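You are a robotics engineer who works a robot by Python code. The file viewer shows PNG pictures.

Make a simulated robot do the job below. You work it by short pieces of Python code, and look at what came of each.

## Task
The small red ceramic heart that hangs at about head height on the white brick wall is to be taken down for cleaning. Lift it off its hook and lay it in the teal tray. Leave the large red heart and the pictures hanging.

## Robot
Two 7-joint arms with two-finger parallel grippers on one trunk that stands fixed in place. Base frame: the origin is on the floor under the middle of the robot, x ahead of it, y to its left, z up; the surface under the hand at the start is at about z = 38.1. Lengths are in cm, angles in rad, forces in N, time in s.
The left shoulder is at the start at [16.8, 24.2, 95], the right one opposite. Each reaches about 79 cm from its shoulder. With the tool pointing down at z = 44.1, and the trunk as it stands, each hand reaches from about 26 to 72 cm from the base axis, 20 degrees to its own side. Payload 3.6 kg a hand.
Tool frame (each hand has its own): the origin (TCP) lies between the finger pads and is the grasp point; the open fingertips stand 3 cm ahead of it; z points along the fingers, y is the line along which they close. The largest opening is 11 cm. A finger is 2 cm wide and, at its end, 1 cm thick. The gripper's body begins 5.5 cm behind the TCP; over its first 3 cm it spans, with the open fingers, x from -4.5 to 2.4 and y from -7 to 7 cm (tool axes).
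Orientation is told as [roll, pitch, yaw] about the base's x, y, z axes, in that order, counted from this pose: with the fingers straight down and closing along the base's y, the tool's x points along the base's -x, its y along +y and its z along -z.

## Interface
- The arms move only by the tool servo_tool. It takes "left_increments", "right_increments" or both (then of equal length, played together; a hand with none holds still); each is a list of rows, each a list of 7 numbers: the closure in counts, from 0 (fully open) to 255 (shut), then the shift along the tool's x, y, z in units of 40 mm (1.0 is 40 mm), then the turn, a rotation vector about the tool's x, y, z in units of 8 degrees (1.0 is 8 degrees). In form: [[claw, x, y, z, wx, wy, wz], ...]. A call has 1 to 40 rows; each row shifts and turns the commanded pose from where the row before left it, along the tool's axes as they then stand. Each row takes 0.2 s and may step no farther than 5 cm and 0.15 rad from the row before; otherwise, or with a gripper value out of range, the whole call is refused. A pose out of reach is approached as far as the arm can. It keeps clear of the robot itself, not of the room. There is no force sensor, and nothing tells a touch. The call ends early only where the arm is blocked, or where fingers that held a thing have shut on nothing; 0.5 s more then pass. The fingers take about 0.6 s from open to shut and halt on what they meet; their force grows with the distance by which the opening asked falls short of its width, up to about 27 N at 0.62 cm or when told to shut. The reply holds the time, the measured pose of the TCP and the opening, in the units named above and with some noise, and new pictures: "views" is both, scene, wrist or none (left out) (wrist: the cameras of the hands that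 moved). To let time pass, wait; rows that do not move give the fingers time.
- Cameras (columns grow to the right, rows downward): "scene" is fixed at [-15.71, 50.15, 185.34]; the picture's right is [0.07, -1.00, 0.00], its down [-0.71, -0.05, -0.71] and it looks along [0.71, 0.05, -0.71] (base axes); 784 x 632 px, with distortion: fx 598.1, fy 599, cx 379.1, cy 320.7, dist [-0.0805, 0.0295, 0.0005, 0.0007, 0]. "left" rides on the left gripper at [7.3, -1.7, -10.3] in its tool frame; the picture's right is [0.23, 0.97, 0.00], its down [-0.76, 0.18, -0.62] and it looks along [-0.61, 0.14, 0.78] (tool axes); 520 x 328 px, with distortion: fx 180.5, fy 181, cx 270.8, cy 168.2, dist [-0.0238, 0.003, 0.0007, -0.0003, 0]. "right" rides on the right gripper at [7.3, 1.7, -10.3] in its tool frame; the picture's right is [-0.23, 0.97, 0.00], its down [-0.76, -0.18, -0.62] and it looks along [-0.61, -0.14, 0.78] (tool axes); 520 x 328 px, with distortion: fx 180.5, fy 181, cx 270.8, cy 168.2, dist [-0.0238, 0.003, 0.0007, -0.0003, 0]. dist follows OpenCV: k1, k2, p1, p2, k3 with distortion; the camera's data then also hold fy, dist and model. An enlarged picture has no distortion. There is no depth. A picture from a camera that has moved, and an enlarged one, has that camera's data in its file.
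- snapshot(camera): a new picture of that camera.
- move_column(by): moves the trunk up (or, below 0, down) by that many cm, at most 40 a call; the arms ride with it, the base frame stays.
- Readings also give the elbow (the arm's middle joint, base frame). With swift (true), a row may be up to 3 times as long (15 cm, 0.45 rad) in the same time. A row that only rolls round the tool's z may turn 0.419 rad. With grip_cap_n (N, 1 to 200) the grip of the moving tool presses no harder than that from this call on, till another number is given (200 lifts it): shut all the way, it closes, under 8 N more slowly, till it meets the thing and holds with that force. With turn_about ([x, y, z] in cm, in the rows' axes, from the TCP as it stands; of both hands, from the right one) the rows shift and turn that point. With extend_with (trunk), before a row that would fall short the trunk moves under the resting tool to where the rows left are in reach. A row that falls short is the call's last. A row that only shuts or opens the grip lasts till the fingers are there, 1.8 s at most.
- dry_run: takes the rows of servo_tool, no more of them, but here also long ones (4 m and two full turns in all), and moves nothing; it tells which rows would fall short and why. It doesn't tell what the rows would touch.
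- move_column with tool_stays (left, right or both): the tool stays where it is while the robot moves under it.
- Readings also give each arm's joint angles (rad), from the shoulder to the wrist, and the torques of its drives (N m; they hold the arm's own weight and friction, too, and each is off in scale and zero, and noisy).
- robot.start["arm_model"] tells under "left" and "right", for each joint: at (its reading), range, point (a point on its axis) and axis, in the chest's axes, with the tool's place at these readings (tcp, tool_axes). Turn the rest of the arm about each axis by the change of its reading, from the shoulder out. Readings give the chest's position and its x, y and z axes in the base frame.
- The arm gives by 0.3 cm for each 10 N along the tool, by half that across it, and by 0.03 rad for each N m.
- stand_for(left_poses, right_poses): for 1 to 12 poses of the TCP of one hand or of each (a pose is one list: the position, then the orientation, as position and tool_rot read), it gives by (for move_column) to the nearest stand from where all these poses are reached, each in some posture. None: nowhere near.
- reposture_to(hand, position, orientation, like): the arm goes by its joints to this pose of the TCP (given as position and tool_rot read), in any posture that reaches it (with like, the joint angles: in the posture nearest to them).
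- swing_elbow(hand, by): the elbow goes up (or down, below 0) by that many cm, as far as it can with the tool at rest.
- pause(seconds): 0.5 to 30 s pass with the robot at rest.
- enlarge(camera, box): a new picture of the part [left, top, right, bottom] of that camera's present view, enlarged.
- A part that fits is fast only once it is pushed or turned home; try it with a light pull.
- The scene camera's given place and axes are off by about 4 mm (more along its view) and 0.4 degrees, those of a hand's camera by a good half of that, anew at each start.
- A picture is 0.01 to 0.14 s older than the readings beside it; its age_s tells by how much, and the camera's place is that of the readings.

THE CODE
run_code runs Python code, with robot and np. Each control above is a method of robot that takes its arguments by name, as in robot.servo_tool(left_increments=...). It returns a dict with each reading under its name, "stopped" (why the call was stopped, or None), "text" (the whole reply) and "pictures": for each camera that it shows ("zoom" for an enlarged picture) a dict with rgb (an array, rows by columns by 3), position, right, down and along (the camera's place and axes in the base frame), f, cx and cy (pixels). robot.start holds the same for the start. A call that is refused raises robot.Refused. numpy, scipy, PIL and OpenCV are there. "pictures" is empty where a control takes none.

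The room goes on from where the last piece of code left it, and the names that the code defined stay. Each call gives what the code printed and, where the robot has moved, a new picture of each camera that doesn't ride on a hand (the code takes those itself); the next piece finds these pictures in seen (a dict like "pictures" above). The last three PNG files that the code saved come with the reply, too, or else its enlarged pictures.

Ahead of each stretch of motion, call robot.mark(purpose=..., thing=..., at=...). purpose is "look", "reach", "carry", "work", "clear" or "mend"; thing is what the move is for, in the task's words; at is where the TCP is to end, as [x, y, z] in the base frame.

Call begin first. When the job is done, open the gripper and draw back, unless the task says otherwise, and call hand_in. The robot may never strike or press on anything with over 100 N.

Request:
begin()

```text
The code runs in /workdir/runs/start0.
time: 0.0
left_position: [34.41, 45.42, 70.86]
left_tool_rot: [0.0, 0.002, 0.002]
left_finger_gap: 10.97
left_joint angles: [1.501, -0.243, 1.452, 2.367, 0.986, 2.447, 0.164]
left_joint torques: [10.67, 0.83, -5.51, 3.11, 0.0, 0.1, -0.05]
left_elbow: [44.31, 19.46, 80.6]
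right_position: [56.96, 0.94, 70.2]
right_tool_rot: [-0.001, 0.002, 0.001]
right_finger_gap: 10.98
right_joint angles: [1.916, 0.161, -1.676, 1.506, -2.183, 1.742, -2.323]
right_joint torques: [16.99, 0.28, 5.95, 0.81, -0.27, -0.05, 0.08]
right_elbow: [48.15, -26.44, 91.98]
trunk travel left (down, up): [-7.2, 69.2]
chest position: [15.02, 0.01, 96.87]
chest axes: [[0.9085, 0.0001, -0.418], [-0.0002, 1.0, -0.0001], [0.418, 0.0002, 0.9085]]
at 0 s; pictures: scene
```

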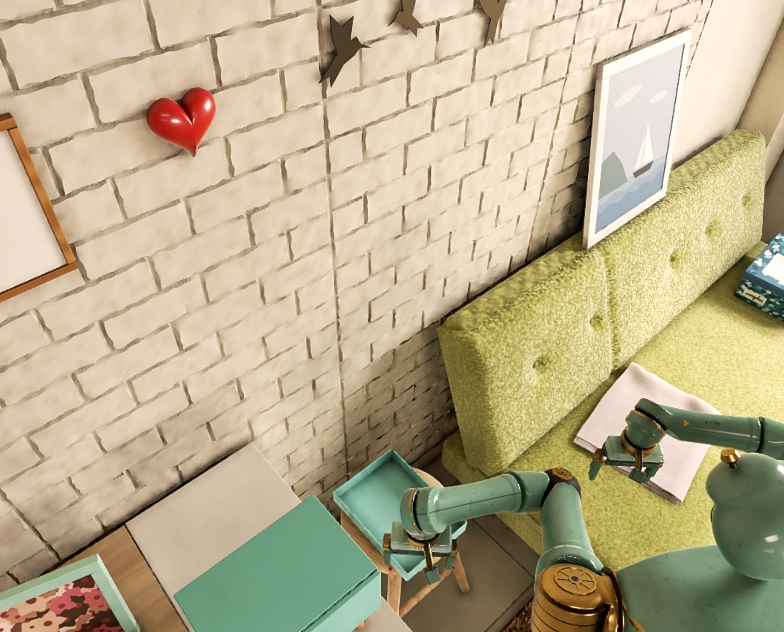

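```python
import json
from PIL import Image
print(robot.start.keys())
print({k:v for k,v in robot.start.items() if k not in('pictures','text')})
P=robot.start['pictures']['scene']
print({k:v for k,v in P.items() if k!='rgb'})
def save(p,name,s=1):
    im=Image.fromarray(np.asarray(p['rgb']).astype('uint8'))
    if s!=1: im=im.resize((int(im.width*s),int(im.height*s)),Image.LANCZOS)
    im.save(name)
z1=robot.enlarge(camera='scene',box=[125,65,245,175])['pictures']['zoom']
print({k:v for k,v in z1.items() if k!='rgb'}, z1['rgb'].shape)
save(z1,'z1.png')
l0=robot.snapshot(camera='left')['pictures']['left']; save(l0,'l0.png',2)
r0=robot.snapshot(camera='right')['pictures']['right']; save(r0,'r0.png',2)
print({k:v for k,v in l0.items() if k!='rgb'})
```

```text
dict_keys(['stopped', 'text', 'time', 'left_position', 'left_tool_rot', 'left_finger_gap', 'left_joint angles', 'left_joint torques', 'left_elbow', 'right_position', 'right_tool_rot', 'right_finger_gap', 'right_joint angles', 'right_joint torques', 'right_elbow', 'trunk travel left (down, up)', 'chest position', 'chest axes', 'pictures', 'arm_model'])
{'stopped': None, 'time': 0.0, 'left_position': [34.41, 45.42, 70.86], 'left_tool_rot': [0.0, 0.002, 0.002], 'left_finger_gap': 10.97, 'left_joint angles': [1.501, -0.243, 1.452, 2.367, 0.986, 2.447, 0.164], 'left_joint torques': [10.67, 0.83, -5.51, 3.11, 0.0, 0.1, -0.05], 'left_elbow': [44.31, 19.46, 80.6], 'right_position': [56.96, 0.94, 70.2], 'right_tool_rot': [-0.001, 0.002, 0.001], 'right_finger_gap': 10.98, 'right_joint angles': [1.916, 0.161, -1.676, 1.506, -2.183, 1.742, -2.323], 'right_joint torques': [16.99, 0.28, 5.95, 0.81, -0.27, -0.05, 0.08], 'right_elbow': [48.15, -26.44, 91.98], 'trunk travel left (down, up)': [-7.2, 69.2], 'chest position': [15.02, 0.01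, 96.87], 'chest axes': [[0.9085, 0.0001, -0.418], [-0.0002, 1.0, -0.0001], [0.418, 0.0002, 0.9085]], 'arm_model': {'left': {'at': [1.50151, -0.24243, 1.45159, 2.36614, 0.98594, 2.44748, 0.16441], 'range': [[-1.15192, 2.96706], [-0.40143, 2.56563], [-2.56563, 2.56563], [0.03491, 2.51327], [-2.86234, 2.86234], [-2.86234, 2.86234], [-3.00197, 3.00197]], 'point': [[2.37, 17.36, -1.0], [2.37, 24.16, -0.99], [11.44, 21.91, -1.62], [33.31, 19.48, -2.77], [31.01, 28.8, -1.59], [20.83, 45.37, 0.74], [23.14, 45.37, -4.26]], 'axis': [[0.0, -1.0, -0.0001], [0.0684, -0.0001, 0.9977], [-0.9685, 0.24, 0.0665], [0.0395, -0.1155, 0.9925], [0.5195, -0.8461, -0.1191], [-0.3376, -0.8541, 0.3957], [-0.4186, 0.0006, 0.9082]], 'slides': [False, False, False, False, False, False, False], 'tcp': [28.79, 45.36, -16.52], 'tool_axes': [[-0.9082, -0.001, -0.4186], [-0.0007, 1.0, -0.001], [0.4186, -0.0006, -0.9082]]}, 'right': {'at': [1.91585, 0.16092, -1.67587, 1.50657, -2.18341, 1.74114, -2.32234], 'range': [[-1.15192, 2.96706], [-0.40143, 2.56563], [-2.56563, 2.56563], [0.03491, 2.51327], [-2.86234, 2.86234], [-2.86234, 2.86234], [-3.00197, 3.00197]], 'point': [[2.37, -17.38, -1.0], [2.37, -24.18, -1.0], [11.07, -25.68, 2.13], [31.89, -26.32, 9.31], [36.81, -18.03, 10.08], [41.6, 0.95, 9.63], [43.9, 0.95, 4.64]], 'axis': [[0.0, -1.0, -0.0001], [0.339, 0.0001, -0.9408], [0.9286, -0.1602, 0.3346], [-0.3214, 0.1034, 0.9413], [0.2447, 0.9693, -0.0229], [-0.3657, 0.5913, -0.7188], [0.4179, 0.0, -0.9085]], 'slides': [False, False, False, False, False, False, False], 'tcp': [49.54, 0.95, -7.63], 'tool_axes': [[-0.9085, 0.0001, -0.4179], [0.0001, 1.0, 0.0001], [0.4179, 0.0, -0.9085]]}}}
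{'position': array([-15.71,  50.15, 185.34]), 'right': array([ 0.067 , -0.9978,  0.    ]), 'down': array([-0.7058, -0.0474, -0.7069]), 'along': array([ 0.7053,  0.0474, -0.7074]), 'f': 598.1, 'cx': 379.1, 'cy': 320.7, 'fy': 599.0, 'dist': array([-0.0805,  0.0295,  0.0005,  0.0007,  0.    ]), 'model': 'radial', 'age_s': 0.088}
{'position': array([-15.71,  50.15, 185.34]), 'right': array([ 0.067 , -0.9978,  0.    ]), 'down': array([-0.7058, -0.0474, -0.7069]), 'along': array([ 0.7053,  0.0474, -0.7074]), 'f': 3284.2, 'cx': 1481.5, 'cy': 1442.6, 'age_s': 0.088} (636, 784, 3)
{'position': array([27.01, 43.63, 81.31]), 'right': array([-0.2293,  0.9734, -0.0018]), 'down': array([0.7608, 0.1805, 0.6233]), 'along': array([ 0.6071,  0.1416, -0.7819]), 'f': 180.5, 'cx': 270.8, 'cy': 168.2, 'fy': 181.0, 'dist': array([-0.0238,  0.003 ,  0.0007, -0.0003,  0.    ]), 'model': 'radial', 'age_s': 0.105}
at 0 s; pictures: z1.png, l0.png, r0.png
```

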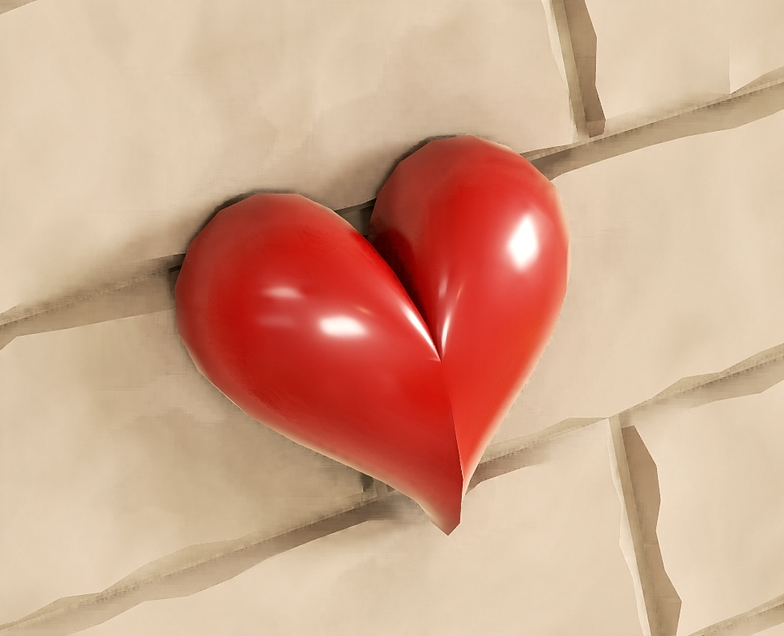

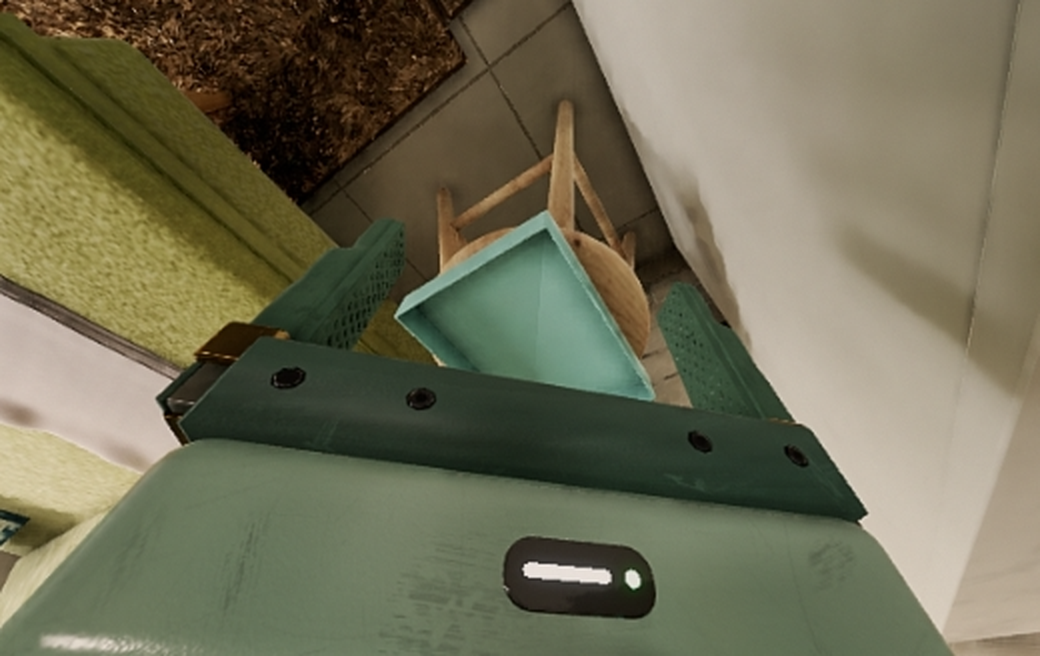

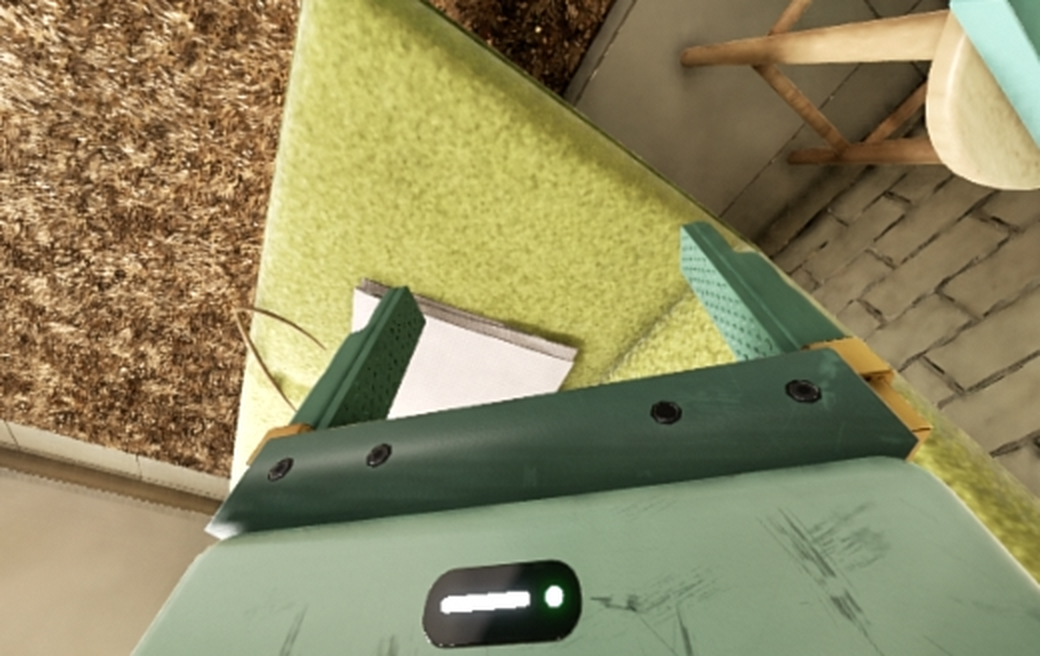

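```python
import cv2
from scipy.spatial.transform import Rotation as Rot
def ray(p,u,v):
    fy=p.get('fy',p['f'])
    K=np.array([[p['f'],0,p['cx']],[0,fy,p['cy']],[0,0,1.]])
    d=np.asarray(p.get('dist',np.zeros(5)),float)
    x,y=cv2.undistortPointsIter(np.array([[[u,v]]],float),K,d,None,None,(3,100,1e-9))[0,0]
    r=np.asarray(p['right'])*x+np.asarray(p['down'])*y+np.asarray(p['along'])
    return np.asarray(p['position'],float), r/np.linalg.norm(r)
def proj(p,X):
    X=np.atleast_2d(X)-p['position']
    c=np.stack([X@p['right'],X@p['down'],X@p['along']],1)
    fy=p.get('fy',p['f'])
    K=np.array([[p['f'],0,p['cx']],[0,fy,p['cy']],[0,0,1.]])
    d=np.asarray(p.get('dist',np.zeros(5)),float)
    return cv2.projectPoints(c,np.zeros(3),np.zeros(3),K,d)[0][:,0]
def hitz(p,u,v,z):
    o,r=ray(p,u,v); return o+r*(z-o[2])/r[2]
def hitpl(p,u,v,n,d):
    o,r=ray(p,u,v); return o+r*(d-o@n)/(r@n)
def tri(*obs):
    A=np.zeros((3,3));b=np.zeros(3);rs=[]
    for p,u,v in obs:
        o,r=ray(p,u,v);M=np.eye(3)-np.outer(r,r);A+=M;b+=M@o;rs.append((o,M))
    X=np.linalg.solve(A,b)
    return X,[float(np.linalg.norm(M@(X-o))) for o,M in rs]
np.set_printoptions(precision=3,suppress=True)
S0=P
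save(S0,'s0.png',2)
z2=robot.enlarge(camera='scene',box=[310,420,530,620])['pictures']['zoom'];save(z2,'z2.png')
z3=robot.enlarge(camera='left',box=[180,80,360,220])['pictures']['zoom'];save(z3,'z3.png')
print(z2['rgb'].shape,z3['rgb'].shape)
```

```text
(636, 784, 3) (327, 520, 3)
at 0 s; pictures: s0.png, z2.png, z3.png
```

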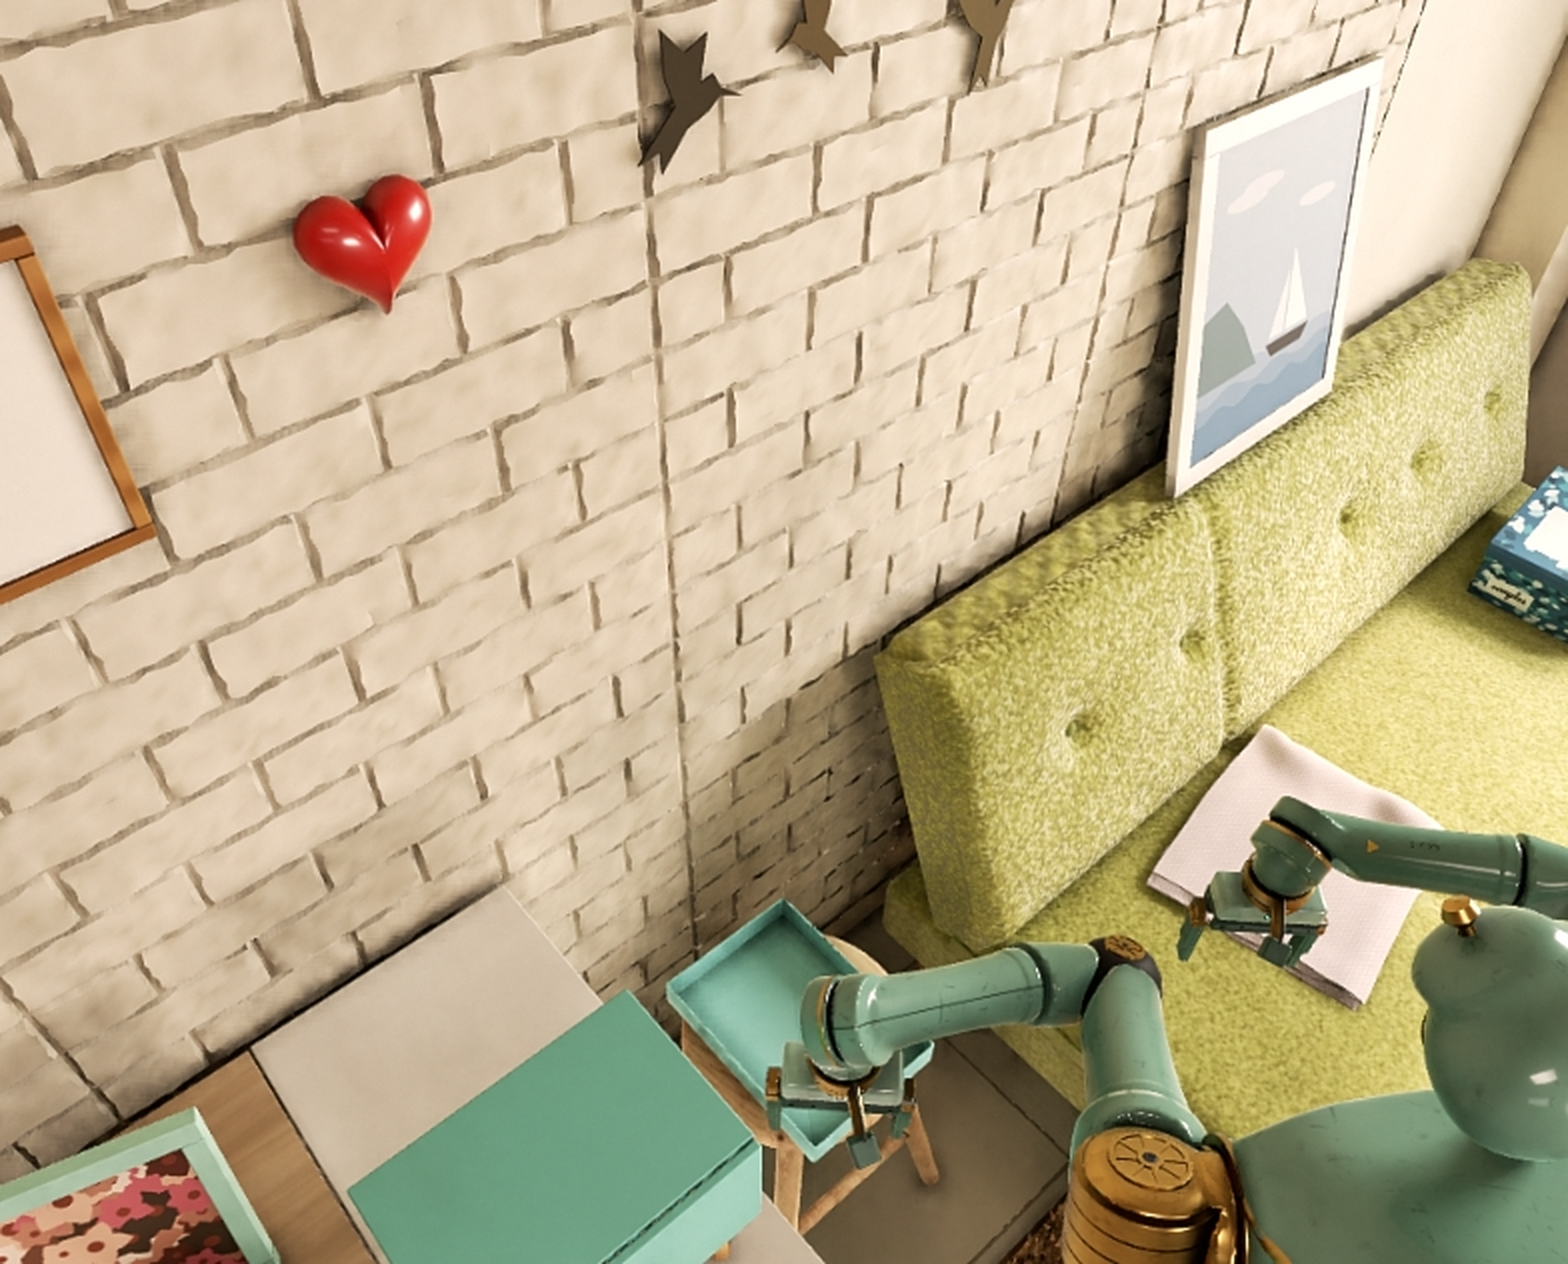

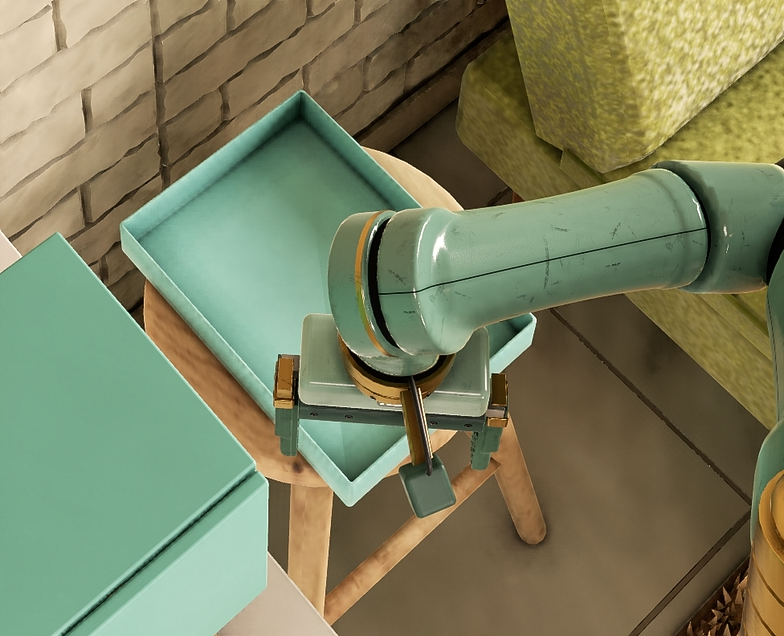

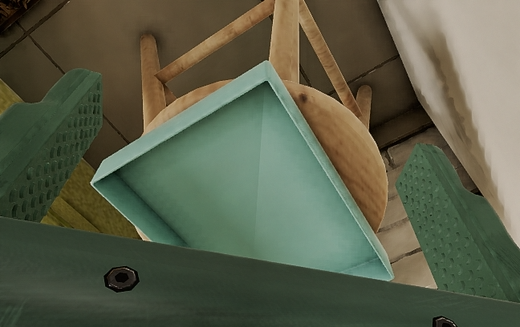

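```python
print(tri((z2,352,484),(z3,268,79)))
print(tri((z2,350,506),(z3,267,61)))
print(tri((z2,535,317),(z3,91,183)))
print(tri((z2,121,224),(z3,393,279)))
# wall direction
def dirz(p,a,b,s=1,z=0):
    A=hitz(p,a[0]/s,a[1]/s,z);B=hitz(p,b[0]/s,b[1]/s,z);d=B-A
    return A,B,np.degrees(np.arctan2(d[1],d[0]))
print(dirz(S0,(252,1048),(505,885),2,60))
print(dirz(S0,(0,612),(152,540),2,120))
print(dirz(S0,(205,250),(640,115),2,140))
print(dirz(S0,(130,392),(645,205),2,140))
print(dirz(S0,(40,182),(630,14),2,140))
print('floor junction')
print(dirz(r0,(780,268),(900,150),2,0))
print(dirz(z3,(385,149),(432,126),1,0))
print(dirz(z2,(362,140),(500,30),1,0))
z4=robot.enlarge(camera='right',box=[340,20,520,160])['pictures']['zoom'];save(z4,'z4.png',2)
z5=robot.enlarge(camera='left',box=[300,100,370,170])['pictures']['zoom'];save(z5,'z5.png',2)
z6=robot.enlarge(camera='scene',box=[370,380,490,490])['pictures']['zoom'];save(z6,'z6.png',1)
```

```text
(array([40.306, 47.262, 46.26 ]), [0.10800888105718817, 0.10800888105719647])
(array([40.58 , 47.262, 41.256]), [0.05752565928005575, 0.05752565928005029])
(array([52.494, 33.476, 49.765]), [0.11587756184704398, 0.11587756184704971])
(array([58.913, 66.639, 48.86 ]), [0.1308931325500862, 0.13089313255009236])
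(array([ 41.048, 111.069,  60.   ]), array([64.682, 86.987, 60.   ]), np.float64(-45.53836205929479))
(array([ 48.697, 116.586, 120.   ]), array([ 58.277, 107.59 , 120.   ]), np.float64(-43.19586749506983))
(array([ 72.001, 101.876, 140.   ]), array([101.674,  69.71 , 140.   ]), np.float64(-47.30905267936433))
(array([ 51.11 ,  98.639, 140.   ]), array([ 81.604,  66.436, 140.   ]), np.float64(-46.56038167861419))
(array([ 84.863, 123.448, 140.   ]), array([132.713,  75.304, 140.   ]), np.float64(-45.17582581668204))
floor junction
(array([104.383,  51.11 ,   0.   ]), array([81.125, 71.172,  0.   ]), np.float64(139.21970786270805))
(array([67.737, 81.382,  0.   ]), array([60.108, 88.884,  0.   ]), np.float64(135.48483698608774))
(array([97.79 , 46.425,  0.   ]), array([113.94 ,  30.329,   0.   ]), np.float64(-44.90246414573149))
at 0 s; pictures: z4.png, z5.png, z6.png
```

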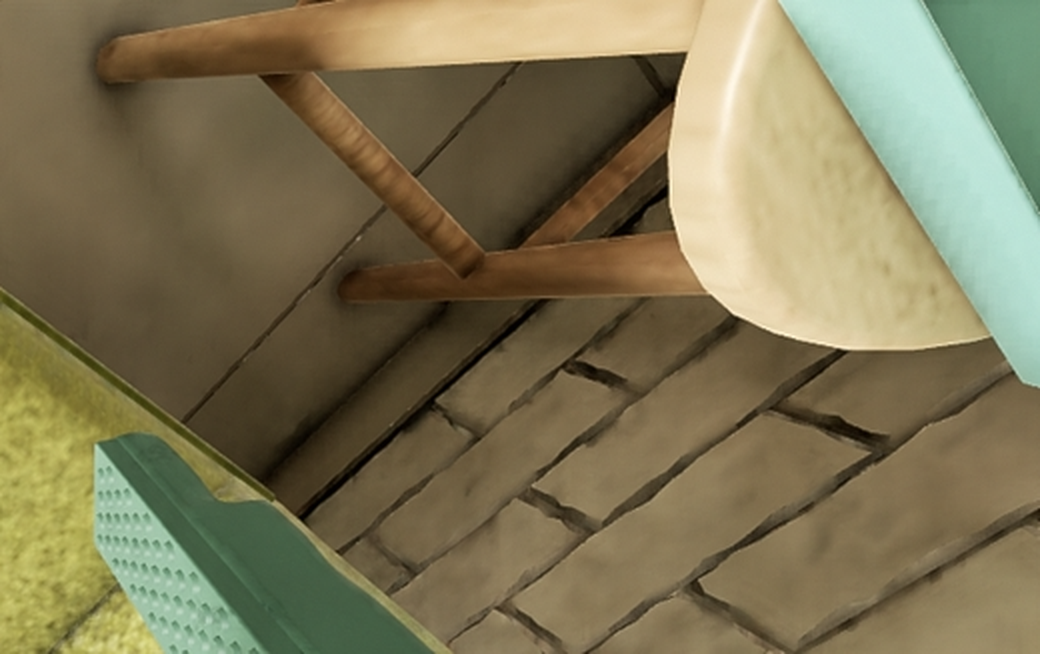

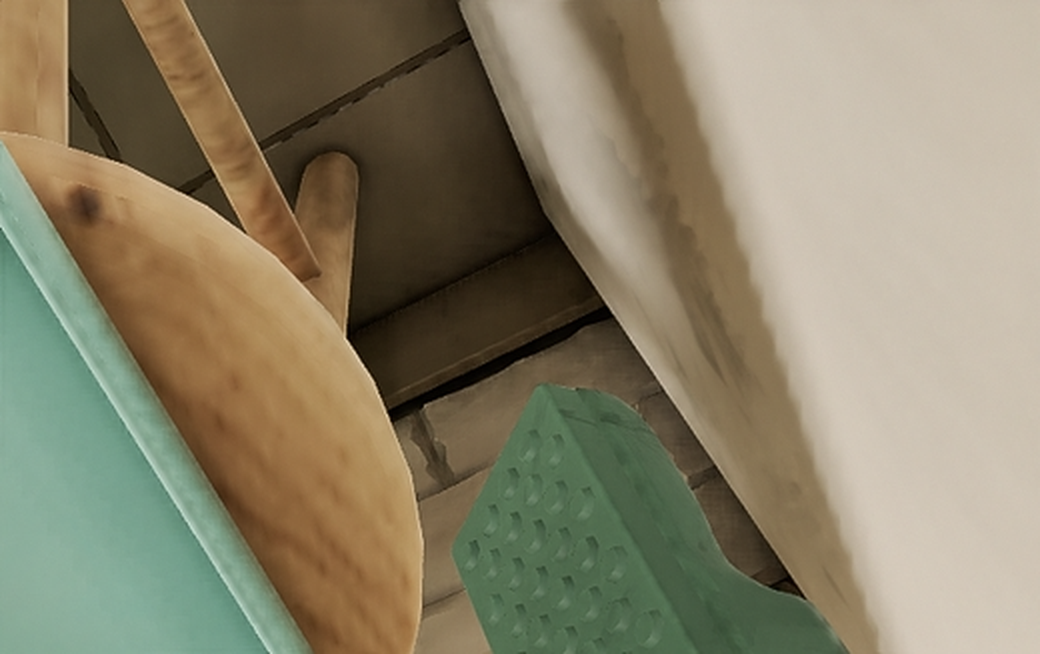

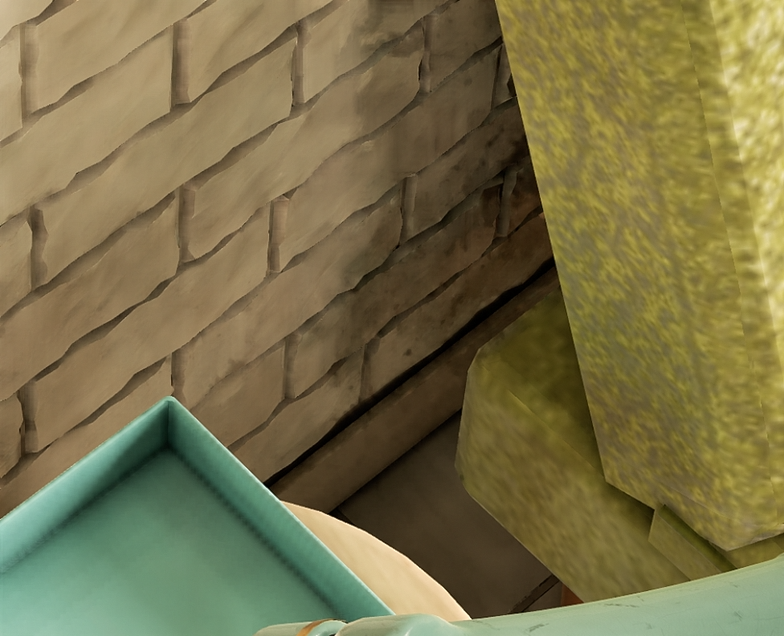

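```python
n=np.array([1,1,0])/2**.5
for a in [dirz(z6,(335,510),(460,410)),dirz(z4,(268,470),(440,318),2),dirz(z5,(352,335),(555,235),2),dirz(z4,(185,422),(520,65),2),dirz(z5,(185,190),(468,35),2)]:
    print(a,a[0]@n,a[1]@n)
for d in (92,94,96,98,100):
    L=hitpl(z1,176,290,n,d);R=hitpl(z1,569,225,n,d);T=hitpl(z1,449,534,n,d);U=hitpl(z1,270,193,n,d)
    print(d,L,R,T,U,np.linalg.norm(L-R))
for z in (46,47,48,49):
    print(z,[hitz(z2,*q,z) for q in [(352,484),(535,317),(302,91),(121,224)]],[hitz(z3,*q,z) for q in [(268,79),(91,183),(393,279)]])
print(hitz(z4,1025/2,385/2,45))
```

```text
(array([96.562, 43.148,  0.   ]), array([104.216,  35.439,   0.   ]), np.float64(-45.206111913520814)) 98.78981850661467 98.75074050172718
(array([94.743, 44.346,  0.   ]), array([82.633, 57.936,  0.   ]), np.float64(131.7042533134166)) 98.35066655480765 99.39712968395057
(array([64.254, 76.374,  0.   ]), array([56.374, 84.408,  0.   ]), np.float64(134.44584520332543)) 99.43960636556305 99.54844482386673
(array([87.457, 35.483,  0.   ]), array([63.755, 59.101,  0.   ]), np.float64(135.10188706392606)) 86.9318440550053 86.8723432564541
(array([58.458, 64.861,  0.   ]), array([47.831, 75.573,  0.   ]), np.float64(134.77260404553437)) 87.19969887707326 87.25958350876198
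92 [ 48.184  81.924 153.66 ] [ 54.59   75.517 152.329] [ 51.403  78.705 146.283] [ 49.962  80.145 155.004] 9.157032104622129
94 [ 50.073  82.863 152.724] [ 56.669  76.267 151.353] [ 53.387  79.549 145.129] [ 51.904  81.032 154.107] 9.427761014542911
96 [ 51.962  83.802 151.787] [ 58.747  77.017 150.377] [ 55.371  80.393 143.974] [ 53.845  81.919 153.21 ] 9.698489924463757
98 [ 53.851  84.742 150.85 ] [ 60.826  77.767 149.401] [ 57.355  81.238 142.819] [ 55.787  82.806 152.313] 9.969218834384558
100 [ 55.74   85.681 149.914] [ 62.904  78.517 148.425] [ 59.34   82.082 141.664] [ 57.729  83.693 151.417] 10.239947744305365
46 [array([40.295, 47.242, 46.   ]), array([54.464, 33.108, 46.   ]), array([74.167, 52.75 , 46.   ]), array([60.351, 67.055, 46.   ])] [array([40.52 , 47.308, 46.   ]), array([55.446, 32.166, 46.   ]), array([61.879, 68.621, 46.   ])]
47 [array([39.893, 47.262, 47.   ]), array([53.96, 33.23, 47.  ]), array([73.522, 52.731, 47.   ]), array([59.805, 66.934, 47.   ])] [array([40.137, 47.204, 47.   ]), array([54.64, 32.49, 47.  ]), array([60.892, 67.913, 47.   ])]
48 [array([39.491, 47.283, 48.   ]), array([53.456, 33.352, 48.   ]), array([72.877, 52.712, 48.   ]), array([59.259, 66.812, 48.   ])] [array([39.755, 47.1  , 48.   ]), array([53.835, 32.815, 48.   ]), array([59.904, 67.206, 48.   ])]
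49 [array([39.089, 47.304, 49.   ]), array([52.953, 33.475, 49.   ]), array([72.232, 52.694, 49.   ]), array([58.713, 66.691, 49.   ])] [array([39.372, 46.996, 49.   ]), array([53.03, 33.14, 49.  ]), array([58.917, 66.498, 49.   ])]
[72.966 52.449 45.   ]
at 0 s; pictures: none, as the robot has not moved
```

```python
R0=np.array([[-1,0,0],[0,1,0],[0,0,-1.]])
def rpy2R(r): return Rot.from_euler('xyz',r).as_matrix()@R0
def R2rpy(R): return Rot.from_matrix(R@R0.T).as_euler('xyz')
t=np.array([-1,1,0])/2**.5; ez=np.array([0,0,1.])
def W(a,b,z): return a*n+b*t+z*ez
def toW(X): return np.array([X@n,X@t,X[2]])
print(toW(np.array([55.3,80.4,151])))
print(rpy2R([0,-np.pi/2,np.pi/4]))
g=list(W(94.5,17.8,151))+[0,-np.pi/2,np.pi/4]
g2=list(W(94.5,17.8,154))+[0,-np.pi/2,np.pi/4]
pg=list(W(82,17.8,151))+[0,-np.pi/2,np.pi/4]
print(robot.stand_for(left_poses=[g,g2,pg]))
for pit in (-1.4,-1.2,-1.75):
    print(pit,robot.stand_for(left_poses=[g[:3]+[0,pit,np.pi/4]]))
print(robot.stand_for(left_poses=[[56,50,48,0,0,np.pi/4]]))
print(robot.stand_for(left_poses=[[53,47,48,0,0,np.pi/4]]))
help(robot)
```

```text
[ 95.954  17.748 151.   ]
[[-0.    -0.707  0.707]
 [-0.     0.707  0.707]
 [-1.     0.    -0.   ]]
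{'stopped': None, 'text': 'by: 60.0', 'by': 60.0, 'pictures': {}}
-1.4 {'stopped': None, 'text': 'by: None', 'by': None, 'pictures': {}}
-1.2 {'stopped': None, 'text': 'by: None', 'by': None, 'pictures': {}}
-1.75 {'stopped': None, 'text': 'by: 50.0', 'by': 50.0, 'pictures': {}}
{'stopped': None, 'text': 'by: 0.0', 'by': 0.0, 'pictures': {}}
{'stopped': None, 'text': 'by: 0.0', 'by': 0.0, 'pictures': {}}
Help on Robot in module __main__ object:

class Robot(builtins.object)
 |  Methods defined here:
 |
 |  __getattr__(self, name)
 |
 |  __init__(self)
 |      Initialize self.  See help(type(self)) for accurate signature.
 |
 |  ----------------------------------------------------------------------
 |  Data descriptors defined here:
 |
 |  __dict__
 |      dictionary for instance variables
 |
 |  __weakref__
 |      list of weak references to the object
 |
 |  ----------------------------------------------------------------------
 |  Data and other attributes defined here:
 |
 |  Refused = <class '__main__.Refused'>
at 0 s; pictures: scene
```

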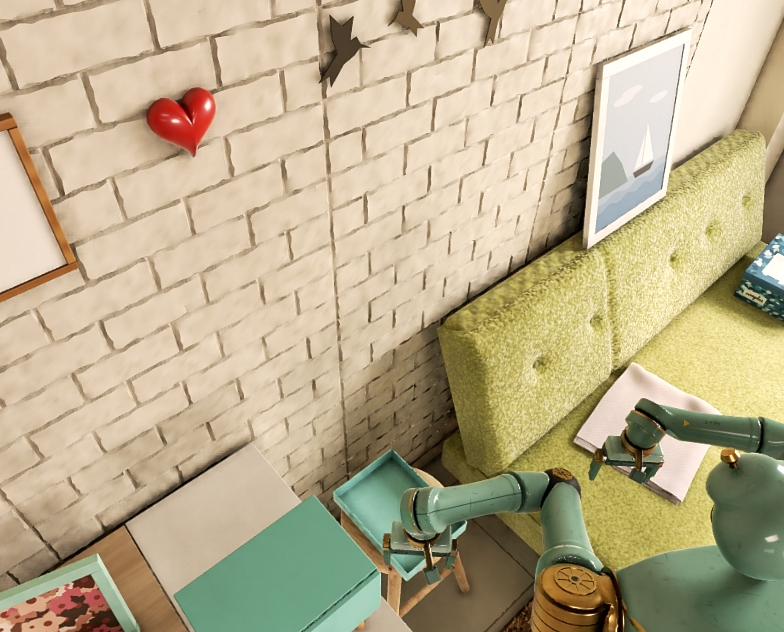

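```python
for a in (70,80,88,92,94,95,96,97,98,99,100):
    print(a,[[robot.stand_for(left_poses=[list(W(a,17.8,z))+[0,pit,np.pi/4]])['by'] for z in (149,151,154)] for pit in (-np.pi/2,-1.66,-1.75,-1.85)])
AM=robot.start['arm_model']['left']
def fk(q,AM=AM):
    R=np.eye(3);p=np.zeros(3);pts=[]
    for i in range(7):
        ax=np.array(AM['axis'][i]);ax/=np.linalg.norm(ax);pt=np.array(AM['point'][i])
        pts.append(R@pt+p)
        Ri=Rot.from_rotvec(ax*(q[i]-AM['at'][i])).as_matrix()
        p=p+R@(pt-Ri@pt);R=R@Ri
    return R@np.array(AM['tcp'])+p,R@np.array(AM['tool_axes']).T,np.array(pts)
st=robot.start
C=np.array(st['chest axes']).T;c=np.array(st['chest position'])
p_,R_,pts=fk(st['left_joint angles']);print(C@p_+c,C@R_,pts@C.T+c)
```

```text
70 [[20.0, 20.0, 20.0], [20.0, 20.0, 20.0], [10.0, 20.0, 20.0], [10.0, 20.0, 20.0]]
80 [[30.0, 30.0, 40.0], [30.0, 30.0, 30.0], [30.0, 30.0, 30.0], [20.0, 30.0, 30.0]]
88 [[50.0, 50.0, 50.0], [50.0, 50.0, 50.0], [40.0, 50.0, 50.0], [40.0, 40.0, 50.0]]
92 [[50.0, 50.0, 50.0], [50.0, 50.0, 50.0], [40.0, 50.0, 50.0], [40.0, 40.0, 50.0]]
94 [[50.0, 50.0, 50.0], [50.0, 50.0, 50.0], [40.0, 50.0, 50.0], [40.0, 40.0, 50.0]]
95 [[None, None, None], [None, None, None], [None, None, None], [None, None, None]]
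96 [[None, None, None], [None, None, None], [None, None, None], [None, None, None]]
97 [[None, None, None], [None, None, None], [None, None, None], [None, None, None]]
98 [[None, None, None], [None, None, None], [None, None, None], [None, None, None]]
99 [[None, None, None], [None, None, None], [None, None, None], [None, None, None]]
100 [[None, None, None], [None, None, None], [None, None, None], [None, None, None]]
[34.227 45.347 69.808] [[-1.    -0.001 -0.   ]
 [-0.001  1.    -0.001]
 [ 0.    -0.001 -1.   ]] [[16.752 17.37  94.969]
 [16.754 24.17  94.978]
 [24.728 21.916 90.611]
 [44.11  19.475 80.414]
 [42.509 28.795 82.445]
 [34.227 45.362 88.816]
 [34.23  45.361 83.308]]
at 0 s; pictures: scene
```

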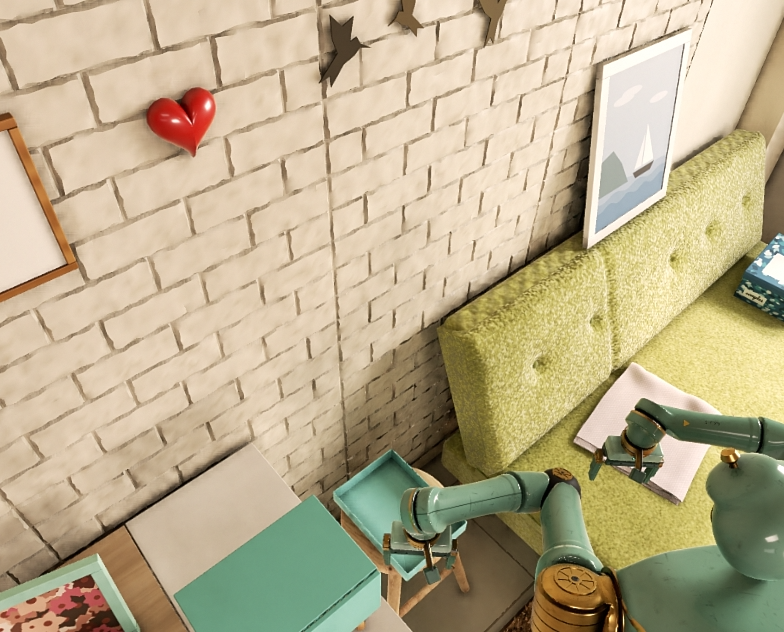

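```python
for b in (0,10,15,17,17.8,19):
    lo,hi=85,110
    for i in range(8):
        m=(lo+hi)/2
        r=robot.stand_for(left_poses=[list(W(m,b,151))+[0,-np.pi/2,np.pi/4]])['by']
        if r is None: hi=m
        else: lo=m;rb=r
    print(b,lo,W(lo,b,151),rb)
def rect(p,d,b0,b1,z0,z1_,s):
    bs=np.arange(b1,b0,-1/s);zs=np.arange(z1_,z0,-1/s)
    B,Z=np.meshgrid(bs,zs)
    X=d*n+B[...,None]*t+Z[...,None]*ez
    uv=proj(p,X.reshape(-1,3)).reshape(B.shape+(2,)).astype('float32')
    return cv2.remap(np.asarray(p['rgb']).astype('uint8'),uv[...,0],uv[...,1],cv2.INTER_CUBIC)
rows=[np.vstack([rect(p,d,-55,-5,0,50,10) for p in (z4,z6)]) for d in (96,98,100)]
Image.fromarray(np.hstack(rows)).save('rect.png')
```

```text
0 92.6171875 [ 65.49  65.49 151.  ] 50.0
10 94.47265625 [ 59.731  73.873 151.   ] 50.0
15 94.765625 [ 56.403  77.616 151.   ] 50.0
17 94.765625 [ 54.989  79.03  151.   ] 50.0
17.8 94.765625 [ 54.423  79.596 151.   ] 50.0
19 94.66796875 [ 53.505  80.375 151.   ] 50.0
at 0 s; pictures: scene, rect.png
```

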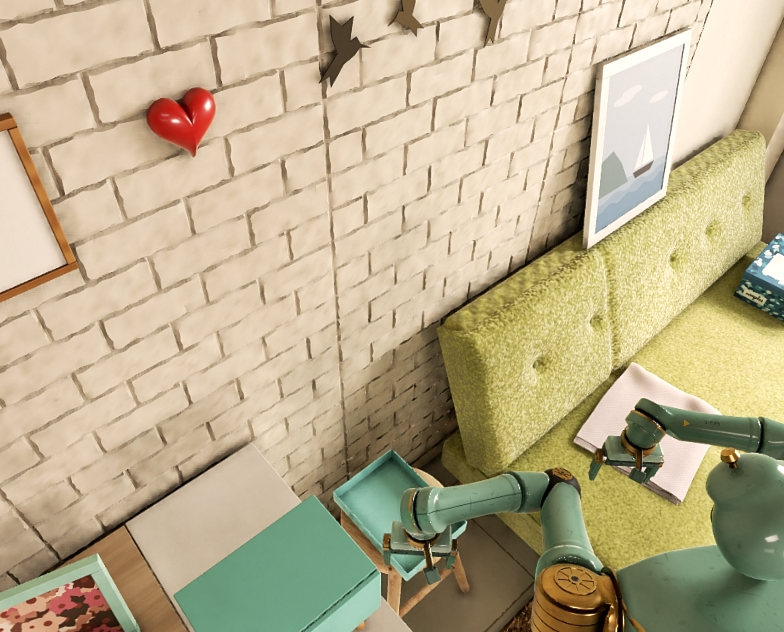

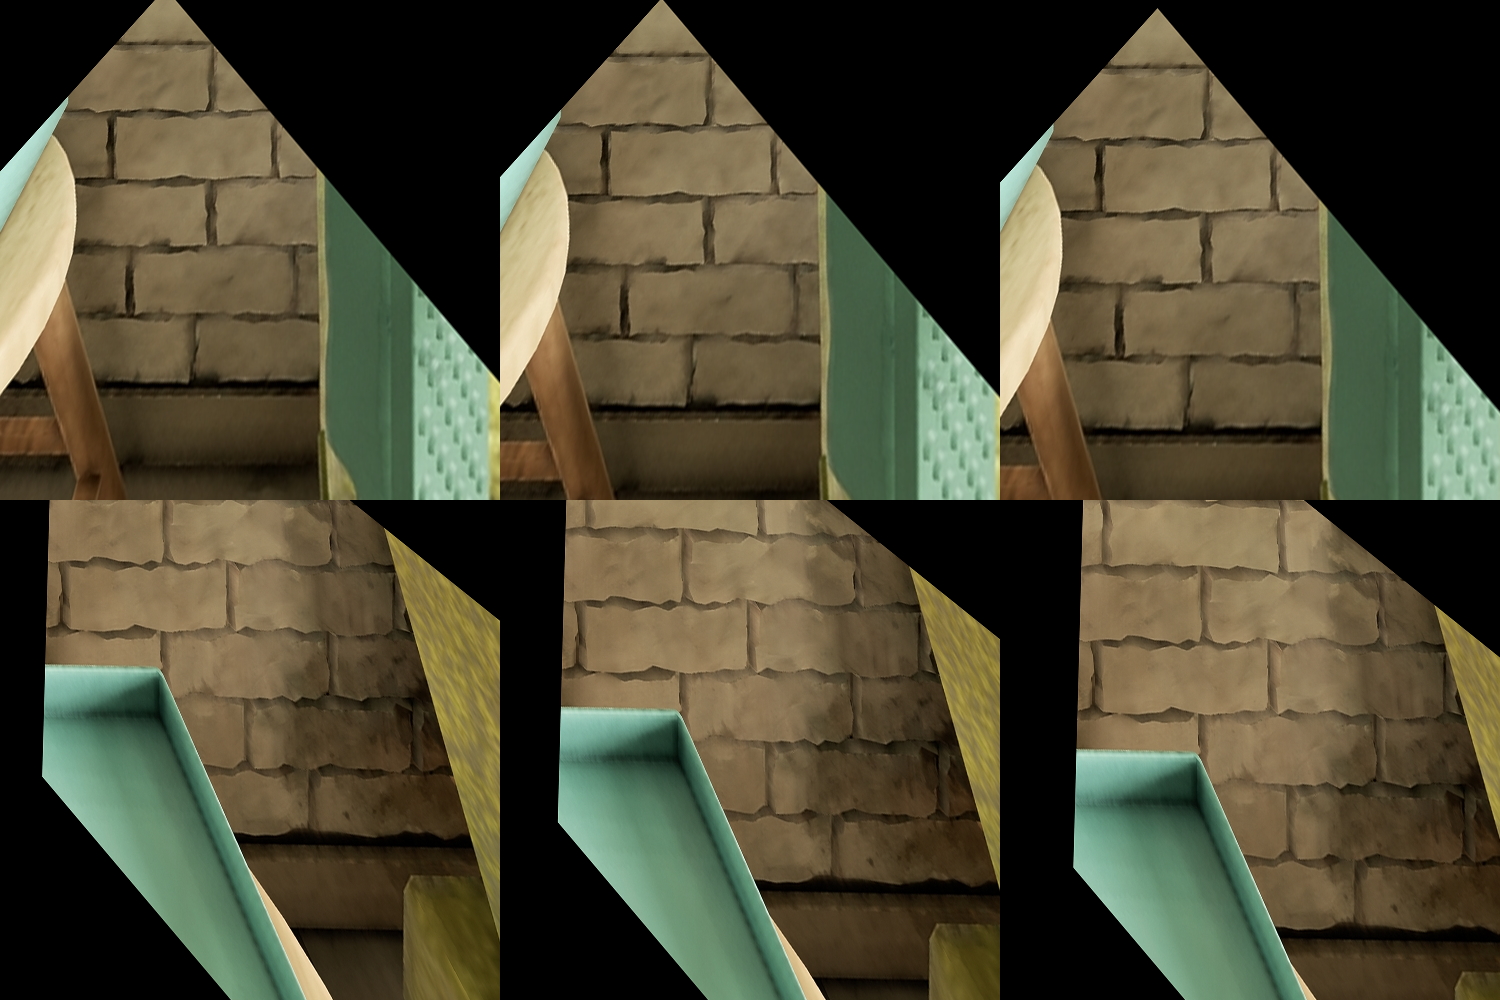

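```python
robot.mark(purpose='reach',thing='small red ceramic heart',at=[34.4,45.4,125.9])
r=robot.move_column(by=40);print(r['text'])
if r['stopped'] is None:
    r=robot.move_column(by=15);print(r['text'])
```

```text
time: 5.5
left_position: [34.29, 45.39, 110.84]
left_tool_rot: [-0.004, -0.004, 0.003]
left_finger_gap: 10.97
left_joint angles: [1.031, -0.276, 1.203, 1.97, 1.045, 2.515, 0.646]
left_joint torques: [12.58, 1.08, -6.18, 3.34, 0.08, 0.15, 0.01]
left_elbow: [29.63, 18.15, 119.64]
right_position: [56.98, 0.86, 110.25]
right_tool_rot: [-0.001, 0.0, 0.001]
right_finger_gap: 10.98
right_joint angles: [1.573, -0.213, -1.974, 0.508, -1.719, 1.613, -2.932]
right_joint torques: [19.93, 1.14, 2.86, -1.26, -0.32, -0.12, 0.14]
right_elbow: [33.15, -14.76, 133.43]
trunk travel left (down, up): [-47.2, 29.2]
chest position: [1.45, 0.0, 136.85]
chest axes: [[0.9993, 0.0, -0.0383], [0.0, 1.0, -0.0002], [0.0383, 0.0002, 0.9993]]
time: 7.9
left_position: [34.43, 45.44, 125.74]
left_tool_rot: [-0.004, -0.004, 0.003]
left_finger_gap: 10.97
left_joint angles: [0.981, -0.264, 1.169, 1.925, 1.056, 2.539, 0.682]
left_joint torques: [13.92, 0.67, -5.8, 3.86, -0.08, 0.06, -0.05]
left_elbow: [28.27, 18.76, 134.5]
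right_position: [56.62, 0.86, 125.99]
right_tool_rot: [0.0, -0.011, 0.003]
right_finger_gap: 10.98
right_joint angles: [1.548, -0.283, -2.115, 0.36, -1.559, 1.618, -3.028]
right_joint torques: [19.37, 0.29, 1.76, -2.11, -0.29, 0.07, 0.17]
right_elbow: [31.24, -13.2, 148.29]
trunk travel left (down, up): [-62.2, 14.2]
chest position: [0.28, 0.09, 151.9]
chest axes: [[1.0, 0.0, -0.0056], [0.0, 1.0, -0.0003], [0.0056, 0.0003, 1.0]]
at 8 s; pictures: scene
```

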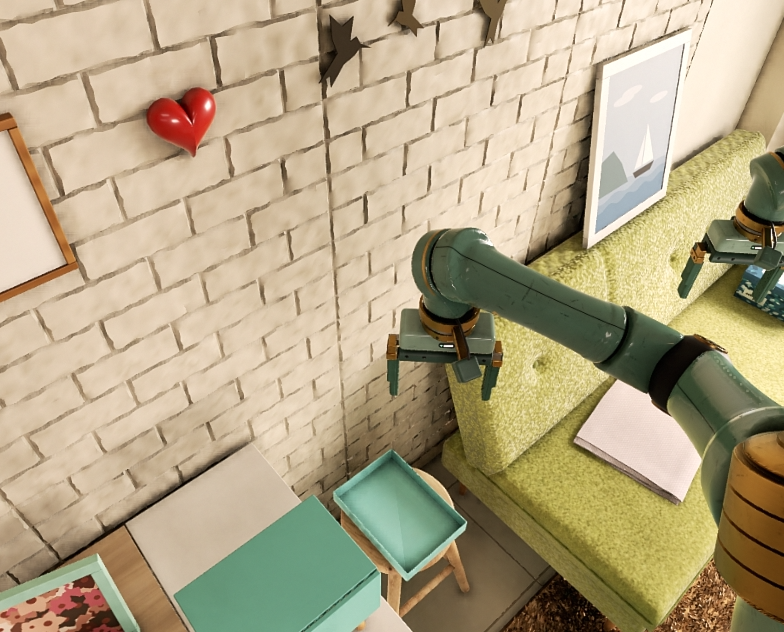

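```python
cur=r
zt=robot.enlarge(camera='scene',box=[320,440,480,590])['pictures']['zoom'];save(zt,'zt.png')
l1=robot.snapshot(camera='left')['pictures']['left'];save(l1,'l1.png',2)
uv=proj(l1,np.array([56,50,47.]))[0];print(uv)
zl=robot.enlarge(camera='left',box=[int(uv[0]-60),int(uv[1]-48),int(uv[0]+60),int(uv[1]+48)])['pictures']['zoom'];save(zl,'zl.png',2)
def pose(r): return np.array(r['left_position'],float),rpy2R(r['left_tool_rot'])
def rows_from(p,R,poses,claw):
    out=[]
    for i,(p2,R2) in enumerate(poses):
        d=R.T@(p2-p)/4; w=Rot.from_matrix(R.T@R2).as_rotvec()/np.radians(8)
        out.append([float(claw if np.isscalar(claw) else claw[i])]+[float(x) for x in d]+[float(x) for x in w]);p,R=p2,R2
    return out
def ease(N,k=0.25):
    u=(np.arange(N)+.5)/N; v=np.minimum(1,np.minimum(u,1-u)/k); return np.cumsum(v)/v.sum()
def line(p,R,p2,R2,N,e=True):
    w=Rot.from_matrix(R.T@R2).as_rotvec()
    ss=ease(N) if e else np.arange(1,N+1)/N
    return [(p+(p2-p)*s,R@Rot.from_rotvec(w*s).as_matrix()) for s in ss]
Rg=rpy2R([0,-np.pi/2,np.pi/4])
p,R=pose(cur)
pre=W(84,17.5,150)
path=line(p,R,pre,Rg,18)
print(robot.dry_run(left_increments=rows_from(p,R,path,0))['text'])
for a in (95,96,97,98,99):
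    print(a,robot.dry_run(left_increments=rows_from(p,R,path+line(pre,Rg,W(a,17.5,150),Rg,a-84,False),0))['text'])
```

```text
[271.148 101.001]
every row is in reach
95 left hand would fall short: row 23, 25, 27, 29 (row 23: joint 3, 5 at its end (1 is at the shoulder); short by 0.4 cm and 0.0 rad; another posture of the arm reaches the last pose; with extend_with the robot looks for a place from which the rows are in reach)
96 left hand would fall short: row 23, 25, 27, 29 (row 23: joint 3, 5 at its end (1 is at the shoulder); short by 0.4 cm and 0.0 rad; another posture of the arm reaches the last pose; with extend_with the robot looks for a place from which the rows are in reach)
97 left hand would fall short: row 23, 25, 27, 29, 31 (row 23: joint 3, 5 at its end (1 is at the shoulder); short by 0.4 cm and 0.0 rad; another posture of the arm reaches the last pose; with extend_with the robot looks for a place from which the rows are in reach)
98 left hand would fall short: row 23, 25, 27, 29, 31 (row 23: joint 3, 5 at its end (1 is at the shoulder); short by 0.4 cm and 0.0 rad; another posture of the arm reaches the last pose; with extend_with the robot looks for a place from which the rows are in reach)
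99 left hand would fall short: row 23, 25, 27, 29, 31 (row 23: joint 3, 5 at its end (1 is at the shoulder); short by 0.4 cm and 0.0 rad; no clear posture reaches the last pose from here; with extend_with the robot looks for a place from which the rows are in reach)
at 8 s; pictures: scene, zt.png, l1.png, zl.png
```

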